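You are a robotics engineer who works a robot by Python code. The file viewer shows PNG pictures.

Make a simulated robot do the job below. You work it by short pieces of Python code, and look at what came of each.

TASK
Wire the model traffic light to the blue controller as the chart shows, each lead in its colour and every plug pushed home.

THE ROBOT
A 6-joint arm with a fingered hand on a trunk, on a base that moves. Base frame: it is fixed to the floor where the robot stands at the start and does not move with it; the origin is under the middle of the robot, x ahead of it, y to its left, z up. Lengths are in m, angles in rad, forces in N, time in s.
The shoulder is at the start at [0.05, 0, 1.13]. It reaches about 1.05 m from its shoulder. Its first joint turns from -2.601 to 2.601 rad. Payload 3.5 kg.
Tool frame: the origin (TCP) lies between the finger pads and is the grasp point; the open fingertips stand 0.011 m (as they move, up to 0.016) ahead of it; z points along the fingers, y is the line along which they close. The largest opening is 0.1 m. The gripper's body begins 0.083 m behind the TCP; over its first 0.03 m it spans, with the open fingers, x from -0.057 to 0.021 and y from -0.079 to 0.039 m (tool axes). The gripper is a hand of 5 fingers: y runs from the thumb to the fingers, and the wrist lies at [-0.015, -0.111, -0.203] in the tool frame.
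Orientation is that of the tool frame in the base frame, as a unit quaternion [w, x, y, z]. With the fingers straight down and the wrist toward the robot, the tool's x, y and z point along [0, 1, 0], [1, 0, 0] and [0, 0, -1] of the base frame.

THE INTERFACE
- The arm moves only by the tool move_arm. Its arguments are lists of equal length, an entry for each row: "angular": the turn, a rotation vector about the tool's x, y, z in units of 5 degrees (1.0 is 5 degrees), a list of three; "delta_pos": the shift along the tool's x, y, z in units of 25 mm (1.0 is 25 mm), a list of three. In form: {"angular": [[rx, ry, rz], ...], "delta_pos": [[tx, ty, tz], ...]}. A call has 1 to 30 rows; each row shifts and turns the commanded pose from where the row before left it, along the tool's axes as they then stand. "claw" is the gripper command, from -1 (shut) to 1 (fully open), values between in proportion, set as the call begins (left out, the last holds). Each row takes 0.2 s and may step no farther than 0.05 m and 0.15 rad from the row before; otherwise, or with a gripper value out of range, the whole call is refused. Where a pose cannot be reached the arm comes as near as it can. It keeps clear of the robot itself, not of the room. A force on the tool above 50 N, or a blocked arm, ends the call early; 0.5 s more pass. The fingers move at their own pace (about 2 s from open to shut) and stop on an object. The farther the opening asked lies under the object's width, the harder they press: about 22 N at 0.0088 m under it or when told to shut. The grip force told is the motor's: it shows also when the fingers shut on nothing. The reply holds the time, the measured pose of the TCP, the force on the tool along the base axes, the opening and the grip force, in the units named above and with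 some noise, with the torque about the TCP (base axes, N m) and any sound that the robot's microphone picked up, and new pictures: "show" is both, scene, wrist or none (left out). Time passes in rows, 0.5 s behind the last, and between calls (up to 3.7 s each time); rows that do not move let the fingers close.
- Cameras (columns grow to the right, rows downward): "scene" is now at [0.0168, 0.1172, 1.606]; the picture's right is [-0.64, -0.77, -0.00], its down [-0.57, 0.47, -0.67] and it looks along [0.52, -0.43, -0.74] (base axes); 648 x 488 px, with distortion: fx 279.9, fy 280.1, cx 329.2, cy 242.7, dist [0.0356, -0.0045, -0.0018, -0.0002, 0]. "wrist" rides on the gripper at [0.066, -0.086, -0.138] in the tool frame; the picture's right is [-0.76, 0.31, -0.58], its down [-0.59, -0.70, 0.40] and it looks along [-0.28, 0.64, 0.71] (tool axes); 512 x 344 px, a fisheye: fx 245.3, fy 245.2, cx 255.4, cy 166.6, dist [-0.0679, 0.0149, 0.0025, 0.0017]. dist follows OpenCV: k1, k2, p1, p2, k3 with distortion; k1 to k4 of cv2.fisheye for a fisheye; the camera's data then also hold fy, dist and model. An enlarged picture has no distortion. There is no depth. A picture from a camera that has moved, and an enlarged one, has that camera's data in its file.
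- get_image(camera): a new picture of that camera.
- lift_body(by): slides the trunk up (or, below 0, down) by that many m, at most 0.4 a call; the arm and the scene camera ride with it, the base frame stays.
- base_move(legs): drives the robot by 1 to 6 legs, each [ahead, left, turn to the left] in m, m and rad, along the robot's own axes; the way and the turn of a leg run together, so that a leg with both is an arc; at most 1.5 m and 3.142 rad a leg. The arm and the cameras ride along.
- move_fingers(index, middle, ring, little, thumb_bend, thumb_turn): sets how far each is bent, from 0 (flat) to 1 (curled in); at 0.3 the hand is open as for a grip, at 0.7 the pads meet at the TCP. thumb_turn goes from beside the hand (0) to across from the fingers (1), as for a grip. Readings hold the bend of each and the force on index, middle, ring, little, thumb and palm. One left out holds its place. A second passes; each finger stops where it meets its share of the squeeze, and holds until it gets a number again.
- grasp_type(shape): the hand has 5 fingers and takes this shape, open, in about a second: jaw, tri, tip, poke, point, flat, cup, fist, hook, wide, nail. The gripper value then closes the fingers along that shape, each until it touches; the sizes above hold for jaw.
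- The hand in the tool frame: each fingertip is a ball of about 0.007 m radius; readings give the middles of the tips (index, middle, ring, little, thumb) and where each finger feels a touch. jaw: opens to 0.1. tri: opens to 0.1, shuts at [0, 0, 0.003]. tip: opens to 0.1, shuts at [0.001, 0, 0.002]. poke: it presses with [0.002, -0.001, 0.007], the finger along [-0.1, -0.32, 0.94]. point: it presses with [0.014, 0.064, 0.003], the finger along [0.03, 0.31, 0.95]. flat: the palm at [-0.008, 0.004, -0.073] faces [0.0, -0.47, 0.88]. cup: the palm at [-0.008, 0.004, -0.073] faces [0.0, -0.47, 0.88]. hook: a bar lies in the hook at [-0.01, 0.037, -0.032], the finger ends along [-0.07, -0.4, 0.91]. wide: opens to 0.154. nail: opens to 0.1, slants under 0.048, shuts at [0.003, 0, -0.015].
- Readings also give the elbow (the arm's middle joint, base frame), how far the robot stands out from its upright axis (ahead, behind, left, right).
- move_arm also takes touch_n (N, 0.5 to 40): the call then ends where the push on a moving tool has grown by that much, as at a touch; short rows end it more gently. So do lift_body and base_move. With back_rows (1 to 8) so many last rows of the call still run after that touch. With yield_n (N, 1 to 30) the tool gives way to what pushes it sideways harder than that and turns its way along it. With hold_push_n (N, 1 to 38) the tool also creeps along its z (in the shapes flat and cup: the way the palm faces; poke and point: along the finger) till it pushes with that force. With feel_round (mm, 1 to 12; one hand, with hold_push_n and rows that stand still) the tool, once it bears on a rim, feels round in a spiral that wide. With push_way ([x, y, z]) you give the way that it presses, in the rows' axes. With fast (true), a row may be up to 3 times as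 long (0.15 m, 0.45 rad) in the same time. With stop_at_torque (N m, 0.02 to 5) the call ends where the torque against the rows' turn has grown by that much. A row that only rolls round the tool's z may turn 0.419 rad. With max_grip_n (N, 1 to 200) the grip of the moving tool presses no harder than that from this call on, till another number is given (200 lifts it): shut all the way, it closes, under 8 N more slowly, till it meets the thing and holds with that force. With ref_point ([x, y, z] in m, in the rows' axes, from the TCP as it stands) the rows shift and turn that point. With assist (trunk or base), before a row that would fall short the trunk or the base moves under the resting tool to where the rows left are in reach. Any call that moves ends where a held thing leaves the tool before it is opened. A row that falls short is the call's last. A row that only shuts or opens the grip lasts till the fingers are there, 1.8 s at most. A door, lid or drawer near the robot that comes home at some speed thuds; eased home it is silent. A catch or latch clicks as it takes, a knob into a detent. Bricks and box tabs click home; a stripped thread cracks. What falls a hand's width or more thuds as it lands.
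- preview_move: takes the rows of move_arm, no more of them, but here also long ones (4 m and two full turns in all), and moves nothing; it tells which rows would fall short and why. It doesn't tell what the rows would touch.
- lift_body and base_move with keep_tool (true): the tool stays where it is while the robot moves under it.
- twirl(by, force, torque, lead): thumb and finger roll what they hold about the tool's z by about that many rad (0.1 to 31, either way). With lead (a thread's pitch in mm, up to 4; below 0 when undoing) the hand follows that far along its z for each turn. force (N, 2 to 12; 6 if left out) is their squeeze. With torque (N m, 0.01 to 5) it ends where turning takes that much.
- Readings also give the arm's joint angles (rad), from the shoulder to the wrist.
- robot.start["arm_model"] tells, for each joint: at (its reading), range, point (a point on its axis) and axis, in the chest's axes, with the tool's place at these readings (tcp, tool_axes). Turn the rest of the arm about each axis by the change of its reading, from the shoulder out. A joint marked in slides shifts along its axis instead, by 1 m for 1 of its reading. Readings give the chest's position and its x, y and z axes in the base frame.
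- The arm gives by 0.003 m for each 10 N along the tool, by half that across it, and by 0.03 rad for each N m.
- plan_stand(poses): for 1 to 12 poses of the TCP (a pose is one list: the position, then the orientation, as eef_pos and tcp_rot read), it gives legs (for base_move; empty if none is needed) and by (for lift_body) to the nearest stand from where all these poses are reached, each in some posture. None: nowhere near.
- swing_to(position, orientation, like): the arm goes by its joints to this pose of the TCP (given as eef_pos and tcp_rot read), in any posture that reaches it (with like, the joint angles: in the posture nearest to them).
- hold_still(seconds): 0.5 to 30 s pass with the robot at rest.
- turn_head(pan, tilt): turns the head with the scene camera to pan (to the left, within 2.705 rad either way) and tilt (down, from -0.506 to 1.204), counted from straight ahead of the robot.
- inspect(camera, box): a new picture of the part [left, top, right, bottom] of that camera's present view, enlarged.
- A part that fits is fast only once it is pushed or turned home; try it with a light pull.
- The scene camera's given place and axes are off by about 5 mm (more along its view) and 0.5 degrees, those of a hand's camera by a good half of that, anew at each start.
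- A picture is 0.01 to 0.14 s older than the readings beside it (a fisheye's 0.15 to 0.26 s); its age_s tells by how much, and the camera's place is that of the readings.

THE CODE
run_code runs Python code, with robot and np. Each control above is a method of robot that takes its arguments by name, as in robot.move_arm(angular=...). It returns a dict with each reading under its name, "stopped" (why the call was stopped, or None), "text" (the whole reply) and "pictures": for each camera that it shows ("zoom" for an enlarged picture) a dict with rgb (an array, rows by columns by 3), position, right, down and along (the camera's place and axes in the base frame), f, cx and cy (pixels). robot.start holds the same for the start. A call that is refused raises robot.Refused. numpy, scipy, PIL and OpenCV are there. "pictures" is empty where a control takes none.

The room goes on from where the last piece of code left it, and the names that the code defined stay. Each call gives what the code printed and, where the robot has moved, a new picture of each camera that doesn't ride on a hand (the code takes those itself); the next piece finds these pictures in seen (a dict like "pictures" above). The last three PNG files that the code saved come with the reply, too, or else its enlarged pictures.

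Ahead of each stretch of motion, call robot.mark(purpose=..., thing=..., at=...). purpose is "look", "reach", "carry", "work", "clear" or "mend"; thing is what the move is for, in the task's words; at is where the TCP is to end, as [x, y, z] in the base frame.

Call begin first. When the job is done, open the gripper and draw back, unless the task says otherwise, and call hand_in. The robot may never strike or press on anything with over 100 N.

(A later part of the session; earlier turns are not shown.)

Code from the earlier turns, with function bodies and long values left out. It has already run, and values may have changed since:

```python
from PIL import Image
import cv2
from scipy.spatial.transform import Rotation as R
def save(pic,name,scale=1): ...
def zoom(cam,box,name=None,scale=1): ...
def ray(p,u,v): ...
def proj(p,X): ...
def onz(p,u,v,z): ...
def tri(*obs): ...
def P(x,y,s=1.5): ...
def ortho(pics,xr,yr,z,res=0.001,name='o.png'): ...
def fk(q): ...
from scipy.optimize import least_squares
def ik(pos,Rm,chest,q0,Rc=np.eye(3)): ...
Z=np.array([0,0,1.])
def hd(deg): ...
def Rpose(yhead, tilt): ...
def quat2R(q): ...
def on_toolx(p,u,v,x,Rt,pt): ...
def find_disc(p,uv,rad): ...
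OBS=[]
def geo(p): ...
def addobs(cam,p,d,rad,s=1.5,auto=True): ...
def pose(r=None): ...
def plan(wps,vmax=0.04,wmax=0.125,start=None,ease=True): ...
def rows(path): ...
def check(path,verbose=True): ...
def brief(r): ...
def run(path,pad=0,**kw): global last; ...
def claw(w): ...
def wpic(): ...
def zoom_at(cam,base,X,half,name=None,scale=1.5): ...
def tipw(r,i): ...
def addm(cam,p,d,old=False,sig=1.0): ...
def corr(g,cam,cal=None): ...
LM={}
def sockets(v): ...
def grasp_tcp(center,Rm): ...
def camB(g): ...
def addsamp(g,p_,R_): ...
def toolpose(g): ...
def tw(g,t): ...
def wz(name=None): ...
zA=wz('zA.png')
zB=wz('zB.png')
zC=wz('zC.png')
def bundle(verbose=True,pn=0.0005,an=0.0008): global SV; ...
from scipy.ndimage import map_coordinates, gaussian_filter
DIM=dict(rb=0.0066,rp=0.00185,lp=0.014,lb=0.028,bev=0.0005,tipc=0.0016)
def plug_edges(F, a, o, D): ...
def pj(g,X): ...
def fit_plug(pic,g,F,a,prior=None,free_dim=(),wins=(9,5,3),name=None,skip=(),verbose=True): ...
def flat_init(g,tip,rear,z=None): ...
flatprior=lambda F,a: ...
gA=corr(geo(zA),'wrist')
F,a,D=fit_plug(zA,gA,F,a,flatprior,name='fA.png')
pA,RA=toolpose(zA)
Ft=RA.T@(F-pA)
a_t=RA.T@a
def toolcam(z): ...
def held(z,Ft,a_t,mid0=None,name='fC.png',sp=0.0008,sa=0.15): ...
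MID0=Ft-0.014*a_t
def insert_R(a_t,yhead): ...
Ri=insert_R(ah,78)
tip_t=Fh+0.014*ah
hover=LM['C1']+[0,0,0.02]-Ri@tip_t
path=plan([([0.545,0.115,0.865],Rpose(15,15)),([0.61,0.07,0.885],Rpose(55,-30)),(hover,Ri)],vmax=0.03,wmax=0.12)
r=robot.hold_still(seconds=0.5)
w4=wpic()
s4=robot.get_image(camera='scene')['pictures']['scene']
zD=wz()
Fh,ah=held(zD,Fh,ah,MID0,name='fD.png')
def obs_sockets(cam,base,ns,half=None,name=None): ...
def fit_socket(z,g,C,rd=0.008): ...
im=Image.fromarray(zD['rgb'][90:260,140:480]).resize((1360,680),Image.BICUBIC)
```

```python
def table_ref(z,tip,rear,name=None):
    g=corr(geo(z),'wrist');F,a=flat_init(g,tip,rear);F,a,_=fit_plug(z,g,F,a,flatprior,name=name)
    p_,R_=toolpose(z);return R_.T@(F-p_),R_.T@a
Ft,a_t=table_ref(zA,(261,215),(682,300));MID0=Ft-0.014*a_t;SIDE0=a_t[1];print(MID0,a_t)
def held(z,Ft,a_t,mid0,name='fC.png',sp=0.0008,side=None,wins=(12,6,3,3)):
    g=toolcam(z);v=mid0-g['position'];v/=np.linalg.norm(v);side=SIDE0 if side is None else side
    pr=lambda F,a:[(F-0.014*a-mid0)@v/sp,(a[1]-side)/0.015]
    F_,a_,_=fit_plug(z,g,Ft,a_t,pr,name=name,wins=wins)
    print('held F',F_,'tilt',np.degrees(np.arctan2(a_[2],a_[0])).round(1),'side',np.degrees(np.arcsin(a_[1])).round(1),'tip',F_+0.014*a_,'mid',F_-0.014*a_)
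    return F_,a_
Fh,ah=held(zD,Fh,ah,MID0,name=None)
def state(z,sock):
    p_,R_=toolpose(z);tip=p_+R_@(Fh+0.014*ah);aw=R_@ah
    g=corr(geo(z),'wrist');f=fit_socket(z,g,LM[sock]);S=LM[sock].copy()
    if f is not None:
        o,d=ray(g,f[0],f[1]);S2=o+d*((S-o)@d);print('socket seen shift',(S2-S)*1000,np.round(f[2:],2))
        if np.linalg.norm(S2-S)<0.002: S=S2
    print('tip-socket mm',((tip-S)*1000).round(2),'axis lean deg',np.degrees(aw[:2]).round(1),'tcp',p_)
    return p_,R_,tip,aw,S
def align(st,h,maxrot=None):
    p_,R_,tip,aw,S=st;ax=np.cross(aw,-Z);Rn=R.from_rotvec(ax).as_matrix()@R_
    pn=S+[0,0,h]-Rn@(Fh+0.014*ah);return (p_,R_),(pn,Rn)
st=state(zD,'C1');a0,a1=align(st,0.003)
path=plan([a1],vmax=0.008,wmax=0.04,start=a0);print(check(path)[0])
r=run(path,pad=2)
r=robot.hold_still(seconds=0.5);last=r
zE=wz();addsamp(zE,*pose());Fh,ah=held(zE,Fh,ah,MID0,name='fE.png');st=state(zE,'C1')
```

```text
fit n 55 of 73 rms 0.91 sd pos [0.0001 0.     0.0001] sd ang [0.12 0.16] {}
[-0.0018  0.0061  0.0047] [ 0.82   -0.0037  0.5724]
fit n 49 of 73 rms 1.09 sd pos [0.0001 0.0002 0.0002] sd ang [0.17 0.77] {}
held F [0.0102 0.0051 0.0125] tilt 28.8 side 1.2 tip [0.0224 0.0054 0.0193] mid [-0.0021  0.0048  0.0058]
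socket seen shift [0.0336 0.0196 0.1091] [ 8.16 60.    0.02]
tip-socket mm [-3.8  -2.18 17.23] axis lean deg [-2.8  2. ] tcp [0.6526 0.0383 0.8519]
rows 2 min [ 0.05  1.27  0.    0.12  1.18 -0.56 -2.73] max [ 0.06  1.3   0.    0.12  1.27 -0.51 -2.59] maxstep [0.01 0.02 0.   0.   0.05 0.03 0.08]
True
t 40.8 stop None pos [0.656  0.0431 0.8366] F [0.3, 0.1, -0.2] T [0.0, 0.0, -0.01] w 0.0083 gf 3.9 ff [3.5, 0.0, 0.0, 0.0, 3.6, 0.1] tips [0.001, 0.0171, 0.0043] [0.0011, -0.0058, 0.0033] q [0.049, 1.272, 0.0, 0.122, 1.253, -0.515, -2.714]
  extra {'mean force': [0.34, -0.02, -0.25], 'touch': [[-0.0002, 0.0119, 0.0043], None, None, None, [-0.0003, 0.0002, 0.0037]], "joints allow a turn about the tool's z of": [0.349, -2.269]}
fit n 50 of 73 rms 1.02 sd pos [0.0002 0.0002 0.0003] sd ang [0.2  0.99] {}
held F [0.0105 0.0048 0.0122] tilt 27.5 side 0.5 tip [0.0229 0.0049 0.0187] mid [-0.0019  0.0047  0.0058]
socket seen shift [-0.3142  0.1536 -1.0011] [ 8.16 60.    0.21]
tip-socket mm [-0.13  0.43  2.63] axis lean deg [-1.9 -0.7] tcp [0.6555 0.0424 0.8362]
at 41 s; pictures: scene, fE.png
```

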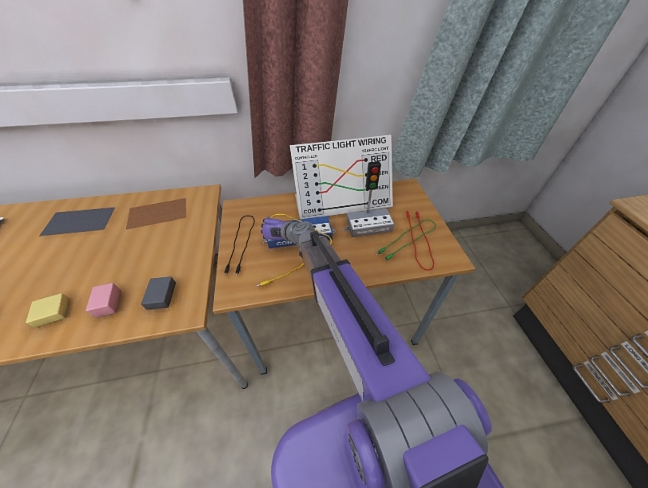

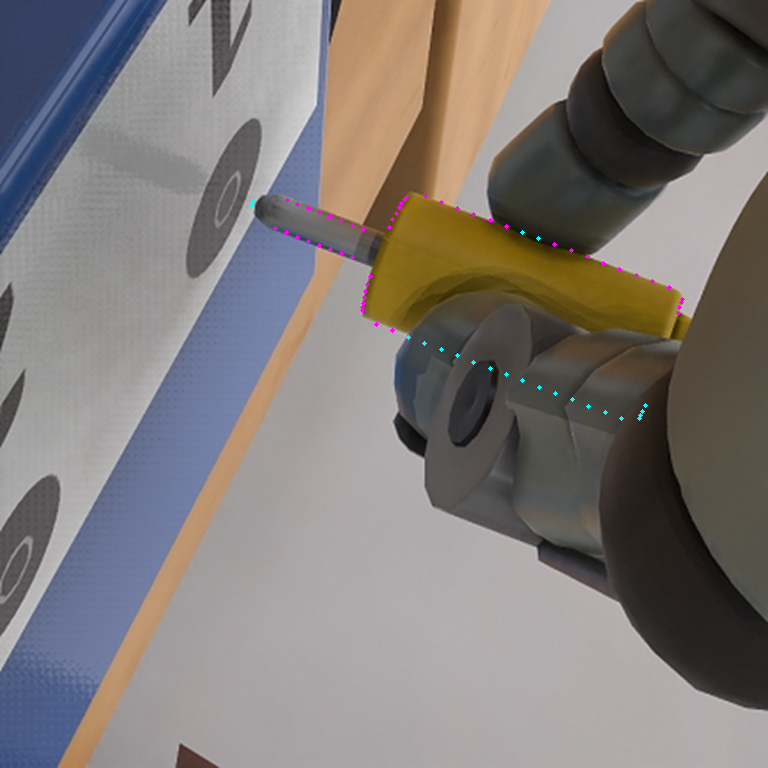

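```python
robot.mark(purpose='work',thing='push yellow plug into controller socket 1',at=[0.6555,0.042,0.8195])
p_,R_,tip,aw,S=st
dxy=np.r_[(S-tip)[:2],0]
path=[(p_,R_)]+[(p_+dxy+[0,0,-0.0012*(i+1)],R_) for i in range(8)]
r=run(path,touch_n=3.0)
r=robot.hold_still(seconds=0.5);last=r;brief(r)
zE=wz('zE.png');print(toolpose(zE)[0],toolpose(zE)[0]-p_)
```

```text
t 43.7 stop stopped in row 8: the force on the tool changed by as much as was asked; the commanded pose now lies on the row's line, as far along as the tool got pos [0.6567 0.0408 0.8315] F [-0.7, 0.1, 0.9] T [-0.01, -0.04, -0.02] w 0.0082 gf 8.3 ff [6.6, 0.1, 0.0, 0.0, 7.4, 0.1] tips [-0.0006, 0.0172, 0.003] [0.0009, -0.0043, 0.0024] q [0.051, 1.26, 0.0, 0.126, 1.274, -0.513, -2.737]
  extra {'touch': [[-0.0012, 0.0126, 0.005], None, None, None, [0.0001, 0.0004, 0.0036]], "joints allow a turn about the tool's z of": [0.349, -2.443], 'stopped in row 8': "the force on the tool changed by as much as was asked; the commanded pose now lies on the row's line, as far along as the tool got"}
t 44.2 stop None pos [0.6567 0.0407 0.8315] F [-1.0, -0.1, 1.5] T [0.02, -0.02, 0.01] w 0.0123 gf 4.2 ff [3.3, 0.1, 0.0, 0.0, 4.1, 0.0] tips [0.0012, 0.0184, 0.0039] [0.0009, -0.0043, 0.0024] q [0.051, 1.26, 0.0, 0.126, 1.274, -0.513, -2.737]
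  extra {'mean force': [-0.45, -0.4, 1.24], 'touch': [[0.0, 0.013, 0.0055], None, None, None, [0.0, 0.001, 0.0054]]}
[0.6552 0.0411 0.8289] [-0.0003 -0.0013 -0.0073]
at 44 s; pictures: scene, zE.png
```

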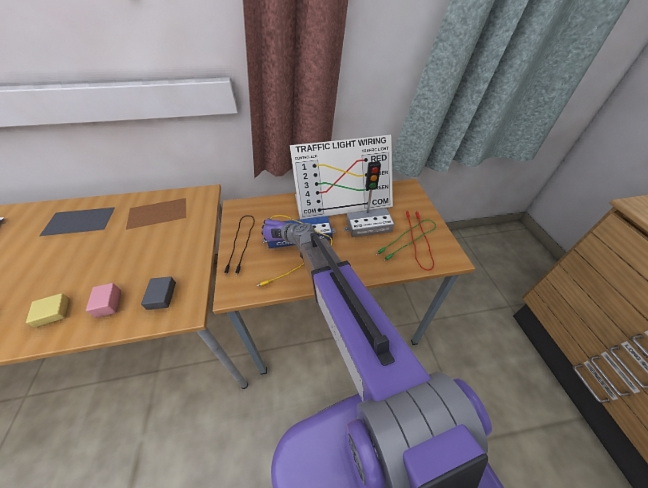

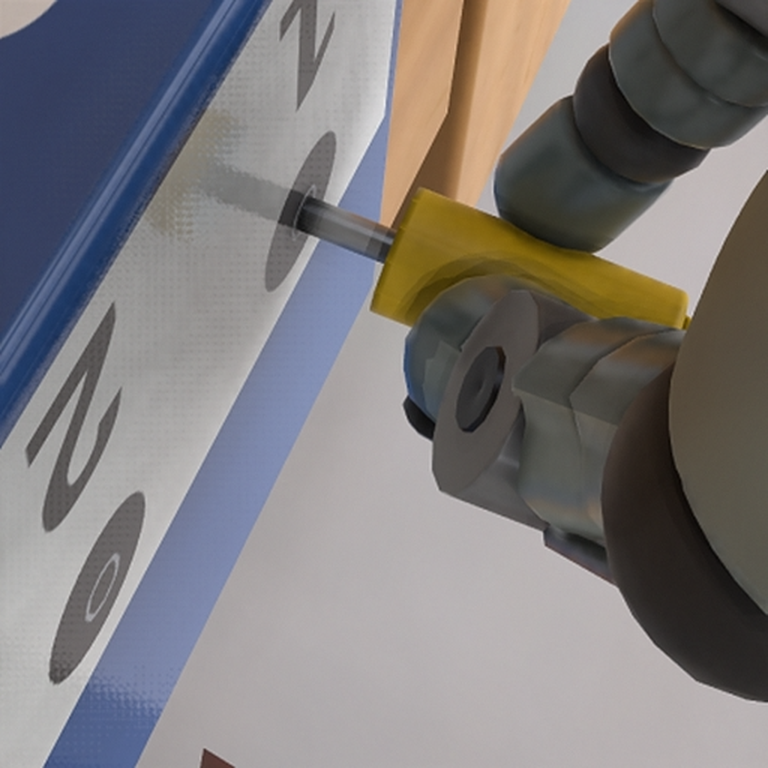

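```python
p1,R1=toolpose(zE)
path=[(p1,R1)]+[(p1+[0,0,-0.0012*(i+1)],R1) for i in range(10)]
r=run(path,touch_n=9.0);print(r['text'].split('\n')[-2:])
r=robot.hold_still(seconds=0.5);last=r;brief(r)
zE=wz('zE.png');print(toolpose(zE)[0],toolpose(zE)[0]-p_)
```

```text
t 46.8 stop None pos [0.6536 0.0424 0.8212] F [-6.4, 0.9, 5.7] T [0.01, -0.03, 0.0] w 0.0009 gf 6.0 ff [4.7, 0.1, 0.0, 0.0, 6.7, 0.1] tips [0.001, 0.0118, 0.0034] [0.0006, -0.0008, 0.0028] q [0.049, 1.244, 0.0, 0.127, 1.306, -0.51, -2.773]
  extra {'touch': [[0.0002, 0.0081, 0.0047], None, None, None, [-0.0011, 0.0025, 0.0064]], "joints allow a turn about the tool's z of": [0.349, -2.443]}
['chest axes: [[1.0, 0.0001, 0.0002], [-0.0001, 1.0, -0.0007], [-0.0002, 0.0007, 1.0]]', 'head pan, tilt: [-0.4, 0.85]']
t 47.3 stop None pos [0.6536 0.0423 0.821 ] F [-4.8, 0.4, 5.8] T [-0.02, -0.01, 0.02] w 0.001 gf 10.2 ff [6.8, 0.0, 0.0, 0.0, 9.3, 0.1] tips [0.0011, 0.0112, 0.003] [0.0006, -0.0008, 0.0028] q [0.051, 1.243, 0.0, 0.127, 1.306, -0.51, -2.772]
  extra {'mean force': [-5.3, 0.44, 5.69], 'touch': [[-0.0001, 0.008, 0.0055], None, None, None, [-0.0018, 0.0032, 0.0066]]}
[0.6527 0.0414 0.8211] [-0.0028 -0.0011 -0.0151]
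at 47 s; pictures: scene, zE.png
```

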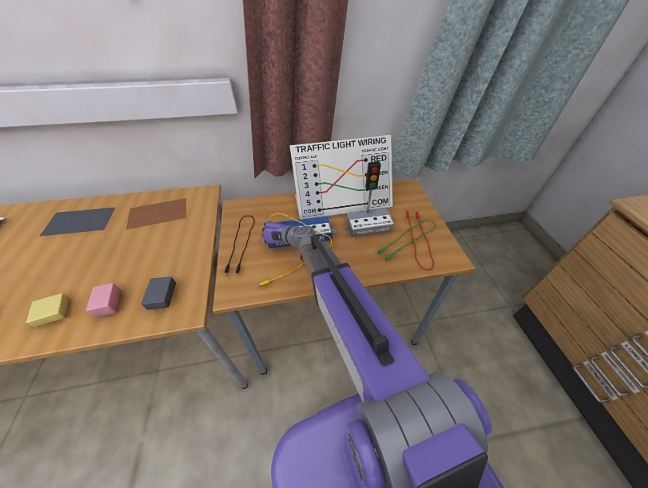

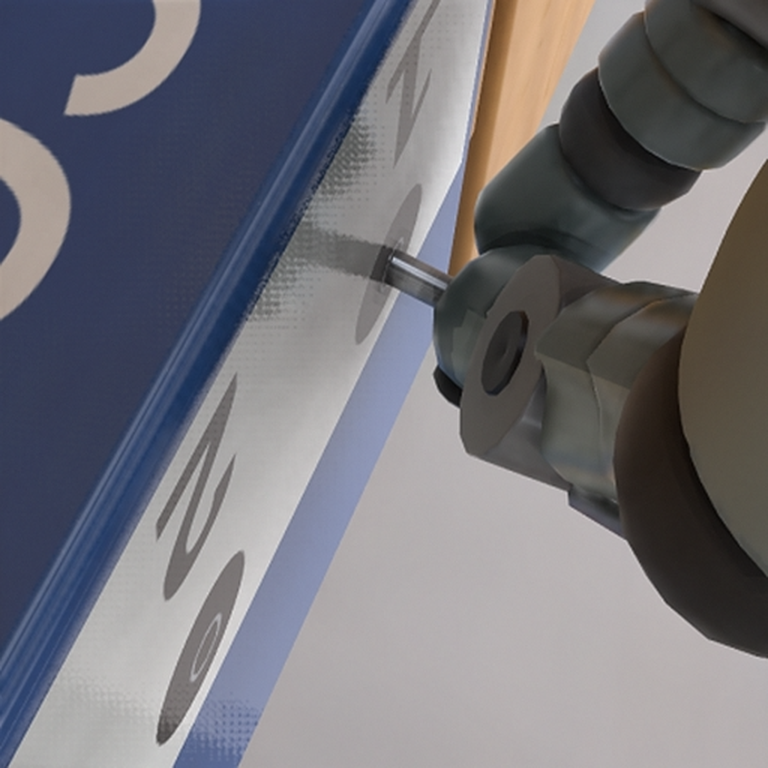

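```python
robot.mark(purpose='mend',thing='regrip yellow plug in controller socket 1',at=[0.660,0.045,0.832])
p2,R2=toolpose(zE)
path=[(p2,R2)]+[(p2+np.array([-0.003,0,0.003])*k,R2) for k in (0.5,1.0)]
r=run(path,pad=3,claw=claw(0.026))
r=robot.hold_still(seconds=0.5);last=r;brief(r)
zE=wz('zE.png');print(toolpose(zE)[0])
w4=wpic();save(w4,'w4.png',2)
```

```text
t 48.5 stop None pos [0.6538 0.0415 0.821 ] F [0.4, 0.3, -0.6] T [0.0, 0.04, -0.03] w 0.0258 gf 0.1 ff [0.0, 0.1, 0.0, 0.1, 0.1, 0.0] tips [0.0003, 0.0207, 0.0038] [-0.0004, -0.0209, 0.0036] q [0.051, 1.246, 0.0, 0.126, 1.299, -0.51, -2.765]
  extra {'mean force': [-0.16, -0.01, -0.08], "joints allow a turn about the tool's z of": [0.349, -2.443]}
t 49.0 stop None pos [0.6537 0.0415 0.821 ] F [0.0, 0.4, 0.2] T [0.0, 0.02, 0.02] w 0.0254 gf 0.2 ff [0.1, 0.1, 0.0, 0.1, 0.0, 0.0] tips [0.0003, 0.0207, 0.0038] [-0.0004, -0.0209, 0.0036] q [0.051, 1.246, 0.0, 0.126, 1.299, -0.51, -2.765]
  extra {'mean force': [0.41, 0.28, 0.04]}
[0.6531 0.0402 0.8205]
at 49 s; pictures: scene, zE.png, w4.png
```

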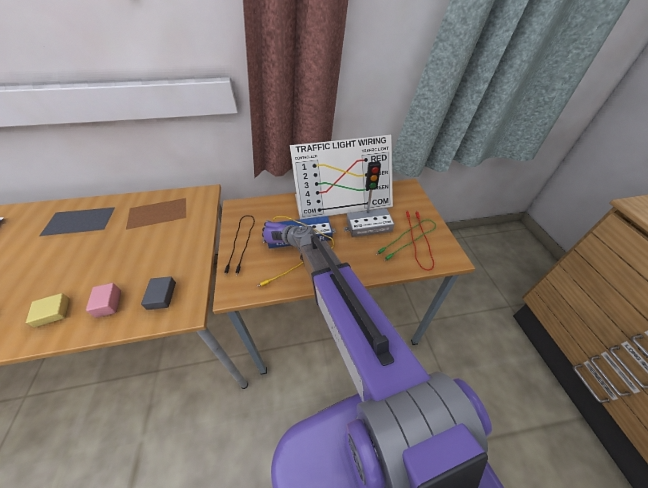

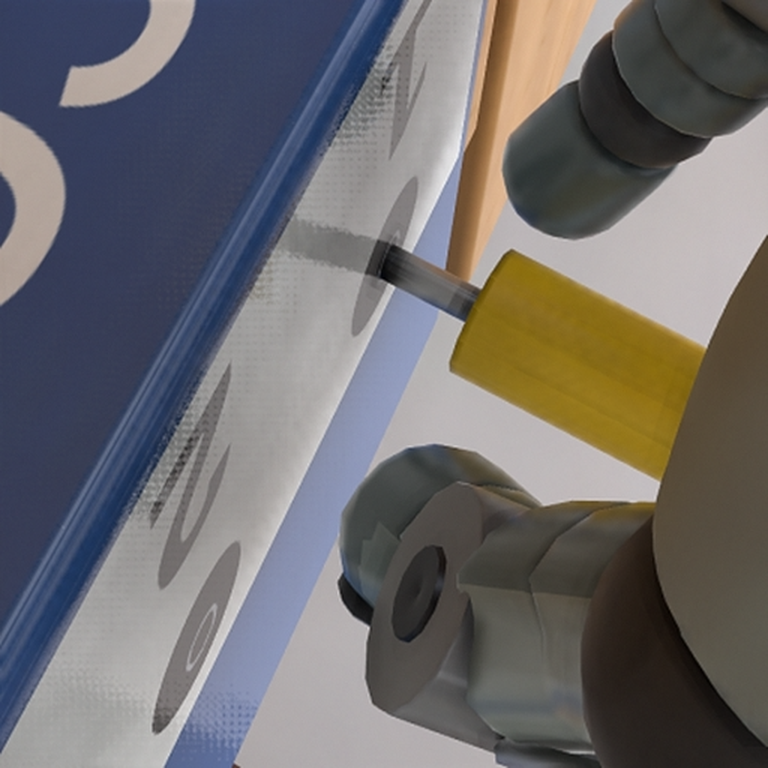

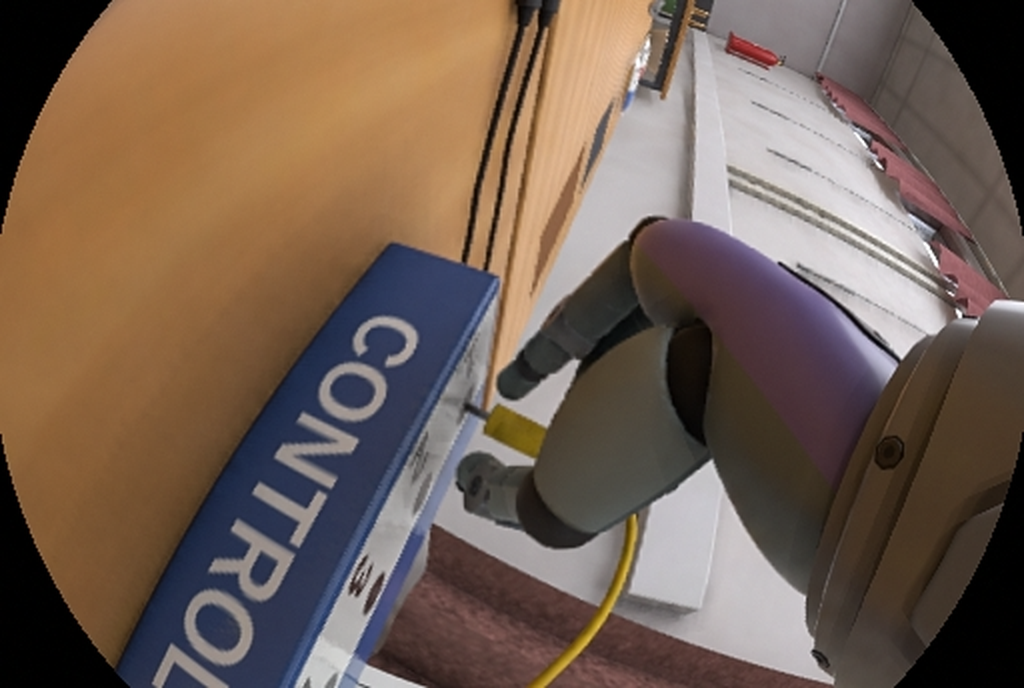

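```python
def standing(z,sock,gap=0.0095,name='fE.png',a0=None):
    g=corr(geo(z),'wrist');S=LM[sock].copy();f=fit_socket(z,g,S)
    if f is not None:
        o,d=ray(g,f[0],f[1]);S2=o+d*((S-o)@d);print('socket shift',(S2-S)*1000,np.round(f[2:],2))
        if np.linalg.norm(S2-S)<0.002:S=S2
    a=-Z if a0 is None else a0;F=S-a*gap
    def pr(F,a):
        X=F+a*(S[2]-F[2])/a[2];return np.r_[(X-S)[:2]/0.0003,a[:2]/0.08]
    F,a,_=fit_plug(z,g,F,a,pr,name=name,skip=('t',),wins=(14,8,4,3))
    print('gap mm',round((F[2]-S[2])*1000,2),'F',F,'top leans deg',np.degrees(-a[:2]).round(1));return F,a,S
Fs,as_,S=standing(zE,'C1',a0=np.array([-0.05,0.07,-1]))
```

```text
socket shift [ 0.1862 -0.8324 -0.5227] [ 8.22 54.    0.15]
fit n 47 of 73 rms 0.47 sd pos [0.0002 0.0001 0.0001] sd ang [0.2  0.84] {}
gap mm 10.33 F [0.6625 0.0425 0.8151] top leans deg [ 1.8 -6. ]
at 49 s; pictures: fE.png
```

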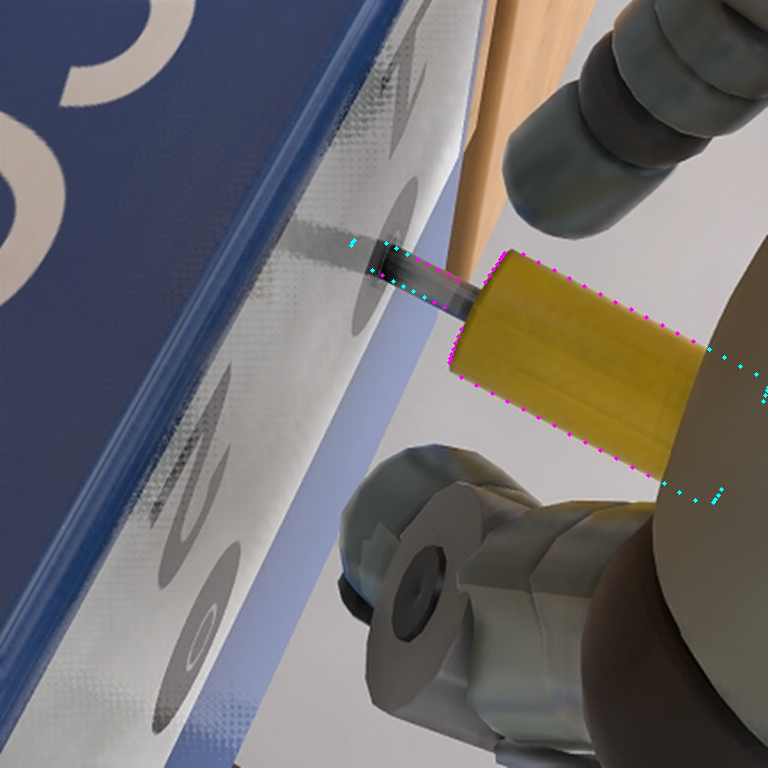

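```python
PINCH=np.array([0.0008,0.0,0.0028])
p2,R2=toolpose(zE)
tg=Fs-as_*0.016;tg[:2]=(tg[:2]+S[:2])/2
pn=tg-R2@PINCH;print(pn-p2)
path=plan([(pn,R2)],vmax=0.005,start=(p2,R2));print(check(path)[0])
r=run(path,pad=1)
zE=wz('zD.png');print(toolpose(zE)[0]-pn)
r=robot.move_arm(angular=[[0,0,0]],delta_pos=[[0,0,0]],claw=-1,max_grip_n=16);last=r;brief(r)
r=robot.hold_still(seconds=0.5);last=r;brief(r)
zE=wz('zE.png');print(toolpose(zE)[0]-pn)
```

```text
[0.0074 0.0027 0.0126]
rows 5 min [ 0.05  1.24  0.    0.13  1.26 -0.51 -2.77] max [ 0.05  1.27  0.    0.13  1.3  -0.51 -2.72] maxstep [0.   0.01 0.   0.   0.01 0.   0.01]
True
t 50.4 stop None pos [0.6603 0.044  0.8337] F [-0.1, 0.0, -0.7] T [-0.01, -0.03, 0.01] w 0.0254 gf 0.1 ff [0.0, 0.0, 0.0, 0.0, 0.0, 0.0] tips [0.0003, 0.0207, 0.0038] [-0.0004, -0.0209, 0.0036] q [0.045, 1.269, 0.0, 0.129, 1.258, -0.511, -2.717]
  extra {"joints allow a turn about the tool's z of": [0.349, -2.443]}
[ 0.0004 -0.0002  0.0008]
t 52.5 stop None pos [0.6604 0.0439 0.8337] F [-0.6, -0.9, 0.1] T [-0.03, 0.0, 0.0] w 0.0161 gf 16.0 ff [11.7, 0.1, 0.0, 0.0, 12.1, 0.1] tips [0.0002, 0.0152, 0.003] [0.0004, -0.0062, 0.002] q [0.045, 1.269, 0.0, 0.129, 1.258, -0.511, -2.717]
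  extra {'mean force': [0.08, -0.17, 0.09], 'touch': [[0.0001, 0.0105, 0.0033], None, None, None, [0.0008, -0.0007, 0.0026]], "joints allow a turn about the tool's z of": [0.349, -2.443]}
t 53.0 stop None pos [0.6604 0.0439 0.8337] F [0.3, -0.9, 0.8] T [-0.01, 0.02, -0.01] w 0.0158 gf 16.3 ff [12.2, 0.0, 0.0, 0.1, 12.8, 0.1] tips [0.0016, 0.0158, 0.0032] [-0.0004, -0.0065, 0.0019] q [0.045, 1.269, 0.0, 0.129, 1.258, -0.511, -2.717]
  extra {'mean force': [0.06, -0.29, -0.08], 'touch': [[0.0012, 0.012, 0.002], None, None, None, [0.0008, -0.0007, 0.0014]]}
[ 0.0005 -0.0003  0.0008]
at 53 s; pictures: scene, zD.png, zE.png
```

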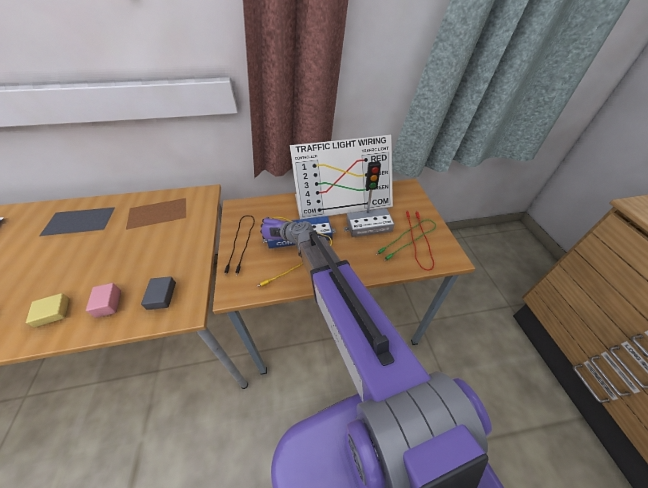

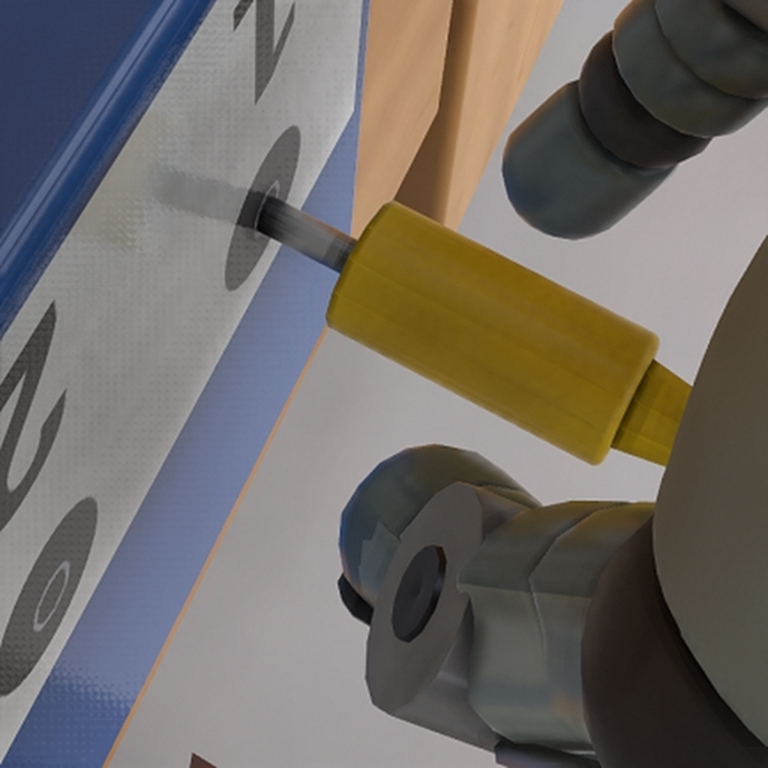

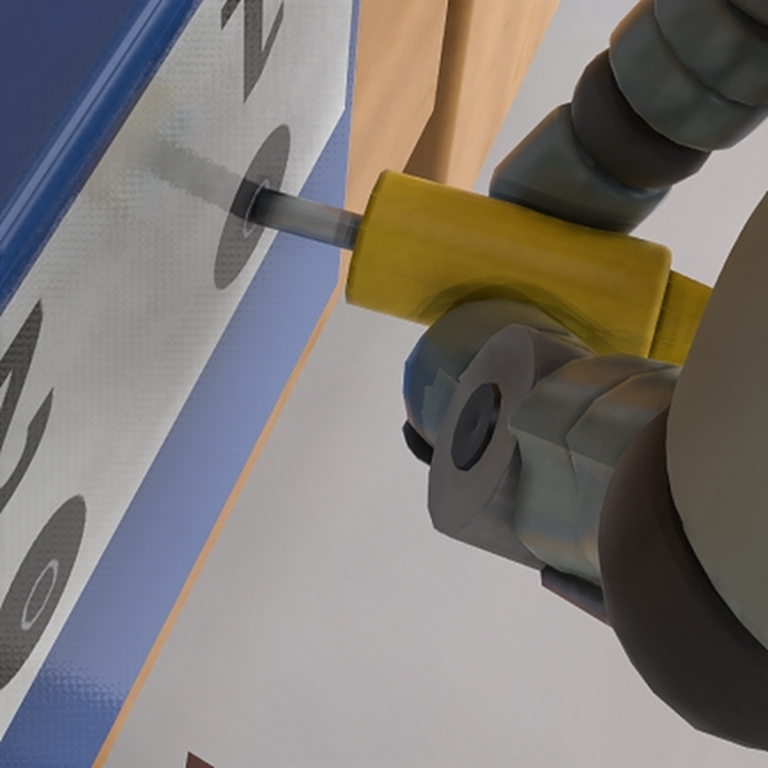

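```python
Fs,as_,S=standing(zE,'C1',gap=0.011,a0=np.array([0.0,-0.1,-1]))
p2,R2=toolpose(zE);mid=Fs-as_*0.016;print('mid in tool',R2.T@(mid-p2),'offset from socket axis',(mid-S)*1000)
```

```text
socket shift [ 0.5035 -1.0088  0.7124] [ 8.15 56.    0.25]
fit n 47 of 73 rms 0.9 sd pos [0.0002 0.0001 0.0001] sd ang [0.18 0.74] {}
gap mm 10.91 F [0.6622 0.045  0.8169] top leans deg [0.5 5.1]
mid in tool [0.0005 0.0041 0.0009] offset from socket axis [-0.0179  2.6838 26.8402]
at 53 s; pictures: fE.png
```

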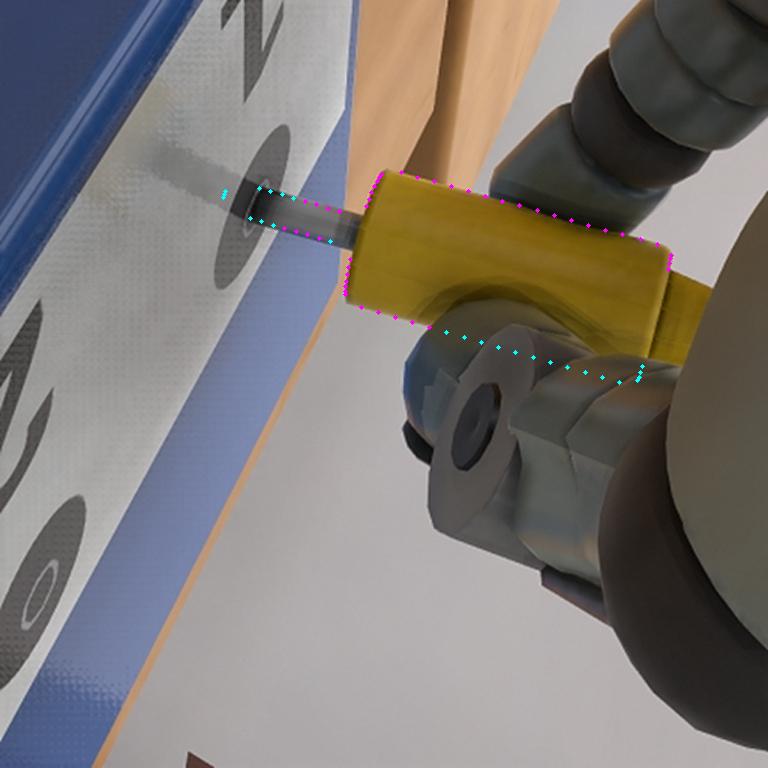

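```python
robot.mark(purpose='work',thing='push yellow plug home in controller socket 1',at=[0.660,0.041,0.822])
d=np.r_[(S-mid)[:2],0]*0.85
path=[(p2,R2),(p2+d*0.6+[0,0,-0.0005],R2)]+[(p2+d+[0,0,-0.0015*(i+1)],R2) for i in range(11)]
r=run(path,touch_n=18.0);print(r['text'])
zE=wz('zE.png');print(toolpose(zE)[0]-p2)
```

```text
t 55.9 stop None pos [0.6609 0.0418 0.8212] F [0.4, -0.6, 9.5] T [0.04, -0.04, 0.0] w 0.014 gf 16.2 ff [12.8, 0.0, 0.0, 0.0, 14.1, 0.1] tips [0.0007, 0.0151, 0.004] [-0.0014, -0.0061, 0.0019] q [0.051, 1.246, 0.0, 0.133, 1.312, -0.51, -2.777]
  extra {'touch': [[0.0008, 0.0124, 0.0026], None, None, None, [-0.001, -0.0006, 0.002]], "joints allow a turn about the tool's z of": [0.349, -2.443], 'heard': 'snap'}
t: 55.9
eef_pos: [0.6609, 0.0418, 0.8212]
tcp_rot: [0.504, 0.088, 0.857, -0.063]
wrist_force: [0.4, -0.6, 9.5]
ft_torque: [0.04, -0.04, 0.0]
gripper_width: 0.014
gripper_force: 16.2
shape: tip
bend: [0.63, 1.0, 1.0, 1.0, 0.72, 1.0]
finger forces: [12.8, 0.0, 0.0, 0.0, 14.1, 0.1]
fingertips: [[0.0007, 0.0151, 0.004], [-0.007, -0.0151, -0.0492], [-0.0224, -0.019, -0.0546], [-0.0315, -0.0174, -0.0626], [-0.0014, -0.0061, 0.0019]]
touch: [[0.0008, 0.0124, 0.0026], -, -, -, [-0.001, -0.0006, 0.002]]
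joint angles: [0.051, 1.246, 0.0, 0.133, 1.312, -0.51, -2.777]
elbow: [0.3778, -0.0233, 0.9645]
joints allow a turn about the tool's z of: [0.349, -2.443]
trunk travel left (down, up): [-0.625, 0.085]
robot x, y, heading: [-0.1578, 0.0013, 0.003]
stands out: [0.837, 0.332, 0.31, 0.31]
chest position: [-0.1594, 0.0001, 1.1293]
chest axes: [[1.0, 0.0001, -0.0001], [-0.0001, 1.0, -0.0005], [0.0001, 0.0005, 1.0]]
head pan, tilt: [-0.4, 0.85]
heard: snap
[-0.0005 -0.0012 -0.0132]
at 56 s; pictures: scene, zE.png
```

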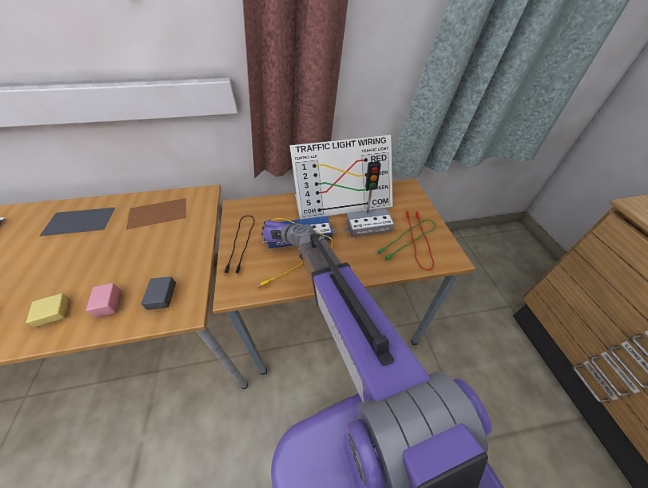

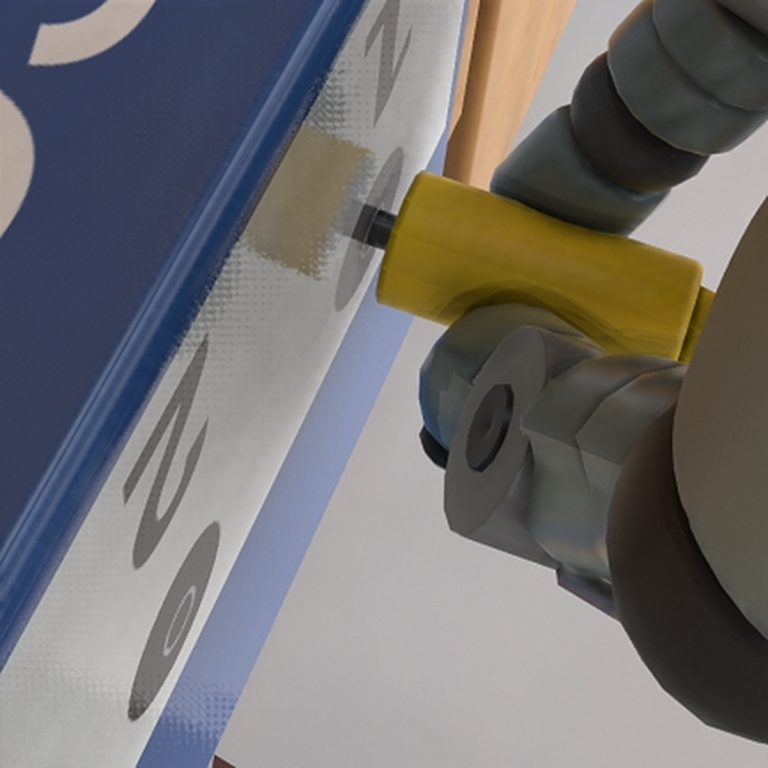

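```python
p3,R3=toolpose(zE)
path=[(p3,R3)]+[(p3+[0,0,-0.001*(i+1)],R3) for i in range(7)]
r=run(path,touch_n=9.0)
zE=wz('zE.png');print(toolpose(zE)[0]-p2)
```

```text
t 57.6 stop None pos [0.6596 0.041  0.817 ] F [-0.1, -1.1, 16.0] T [0.09, -0.07, -0.01] w 0.014 gf 15.8 ff [12.4, 0.0, 0.1, 0.0, 14.0, 0.0] tips [-0.0001, 0.0144, 0.0032] [-0.0015, -0.0053, 0.002] q [0.051, 1.237, 0.0, 0.134, 1.333, -0.506, -2.798]
  extra {'touch': [[0.0011, 0.0121, 0.0035], None, None, None, [-0.0016, -0.0016, 0.0024]], "joints allow a turn about the tool's z of": [0.175, -2.443]}
[-0.0007 -0.0009 -0.0182]
at 58 s; pictures: scene, zE.png
```

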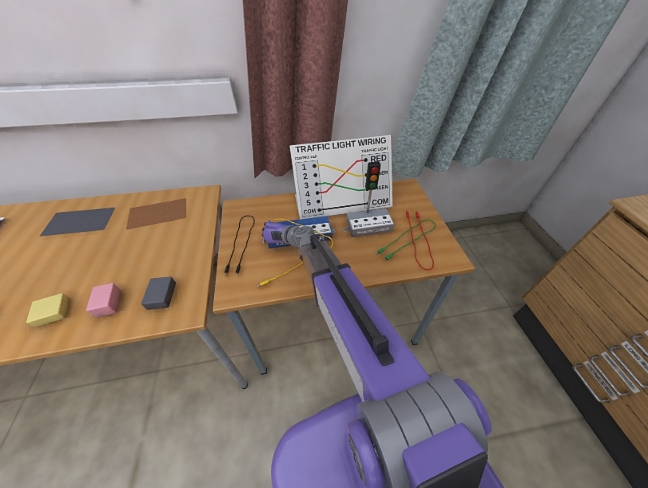

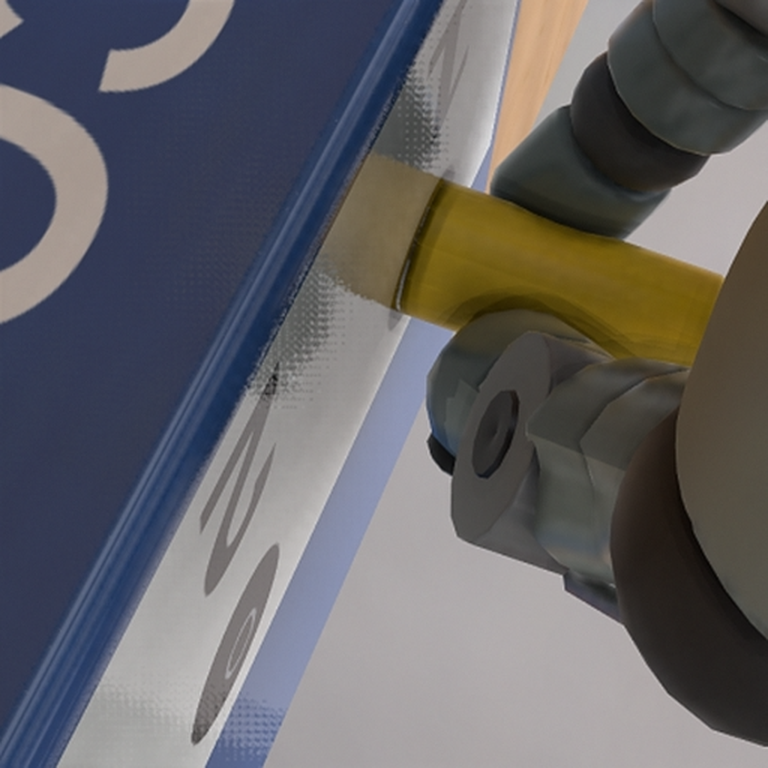

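```python
def Fz(r): return (r.get('mean force') or r['wrist_force'])[2]
def shift(d,n=1,pad=2,**kw):
    p,Rm=pose();return run([(p,Rm)]+[(p+np.array(d)*(i+1)/n,Rm) for i in range(n)],pad=pad,**kw)
r=shift([0,0,0.0055],2,pad=3)
zE=wz('zD.png');print(toolpose(zE)[0]-p2)
f=Fz(r)
if f>-1.5:
    r=shift([0,0,min(0.003,(f+2.0)*0.0004)],1,pad=3)
zE=wz('zE.png');print(toolpose(zE)[0]-p2)
```

```text
t 58.7 stop None pos [0.6609 0.0408 0.8177] F [0.0, -1.8, 5.5] T [-0.03, -0.02, -0.01] w 0.014 gf 16.3 ff [11.5, 0.0, 0.1, 0.0, 13.0, 0.1] tips [0.001, 0.0147, 0.0032] [0.001, -0.006, 0.0016] q [0.051, 1.243, 0.0, 0.133, 1.316, -0.508, -2.782]
  extra {'mean force': [0.24, -1.14, 6.12], 'touch': [[0.001, 0.0108, 0.003], None, None, None, [0.0016, -0.0018, 0.0021]], "joints allow a turn about the tool's z of": [0.349, -2.443]}
[-0.0009 -0.0008 -0.0164]
t 59.6 stop None pos [0.6602 0.0416 0.8199] F [0.3, 0.5, -0.5] T [-0.04, 0.0, 0.04] w 0.0145 gf 15.9 ff [12.3, 0.0, 0.0, 0.1, 12.7, 0.0] tips [0.001, 0.0147, 0.0032] [0.0018, -0.0072, 0.0019] q [0.051, 1.246, 0.0, 0.133, 1.304, -0.51, -2.772]
  extra {'mean force': [-0.41, -1.42, 0.38], 'touch': [[0.0009, 0.0109, 0.003], None, None, None, [0.002, -0.0027, 0.0011]], "joints allow a turn about the tool's z of": [0.349, -2.443]}
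[-0.0005 -0.0017 -0.0156]
at 60 s; pictures: scene, zD.png, zE.png
```

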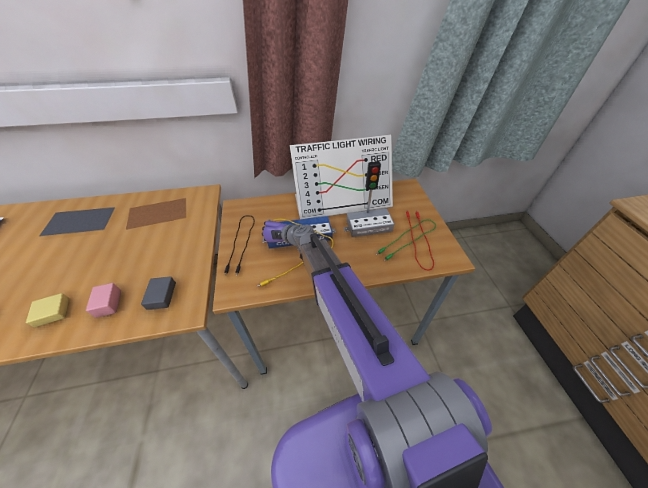

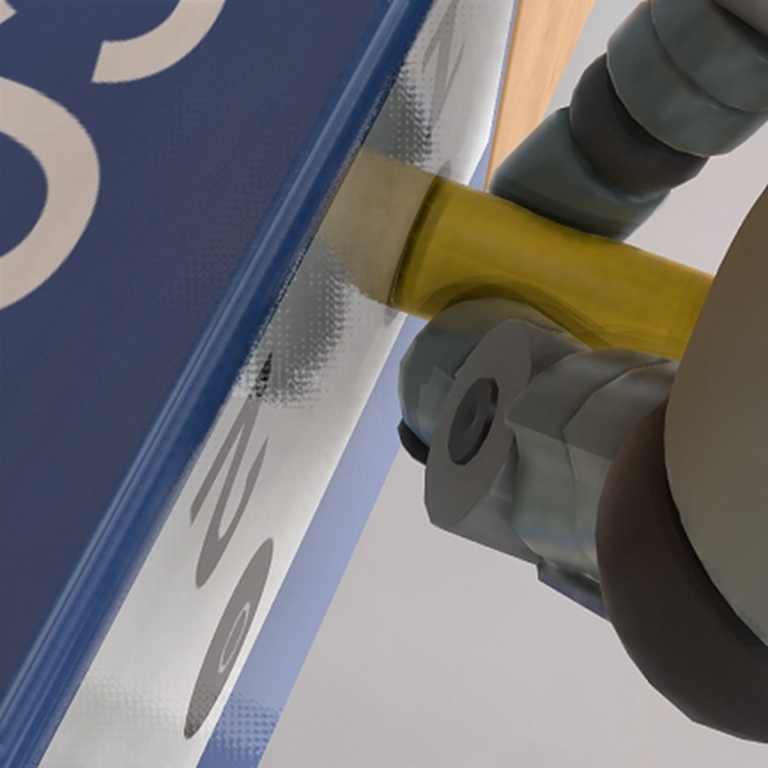

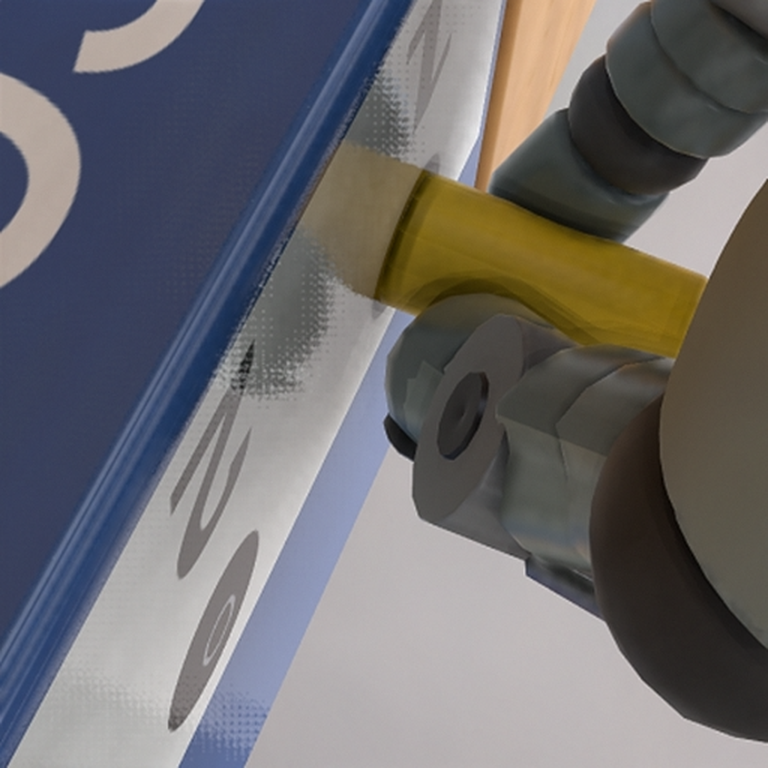

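```python
r=shift([0,0,0.0014],1,pad=3)
zE=wz('zD.png')
robot.mark(purpose='clear',thing='yellow plug in controller socket 1',at=[0.60,0.055,0.85])
r=robot.move_arm(angular=[[0,0,0]]*2,delta_pos=[[0,0,0]]*2,claw=claw(0.028));last=r;brief(r)
zE=wz('zE.png')
s5=robot.get_image(camera='scene')['pictures']['scene']
zb=zoom_at('scene',s5,[0.48,0.13,0.766],22,'zb.png')
```

```text
t 60.5 stop None pos [0.6606 0.0417 0.8203] F [-1.7, -1.5, 0.1] T [-0.08, 0.03, -0.01] w 0.0153 gf 16.3 ff [12.3, 0.1, 0.0, 0.0, 14.1, 0.0] tips [0.001, 0.0147, 0.0032] [0.0018, -0.0072, 0.0019] q [0.051, 1.246, 0.0, 0.133, 1.3, -0.51, -2.766]
  extra {'mean force': [-1.59, -1.15, -0.19], 'touch': [[0.0014, 0.0113, 0.0027], None, None, None, [0.0025, -0.0027, 0.002]], "joints allow a turn about the tool's z of": [0.349, -2.443]}
t 62.3 stop None pos [0.6608 0.0409 0.8214] F [0.5, -0.2, -0.2] T [0.0, 0.01, 0.01] w 0.0331 gf 0.2 ff [0.0, 0.1, 0.0, 0.1, 0.0, 0.1] tips [0.0, 0.0215, 0.0036] [0.0016, -0.022, 0.0021] q [0.051, 1.246, 0.0, 0.133, 1.304, -0.51, -2.768]
  extra {'mean force': [-0.61, -0.26, -0.53], "joints allow a turn about the tool's z of": [0.349, -2.443]}
at 62 s; pictures: scene, zD.png, zE.png, zb.png
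```

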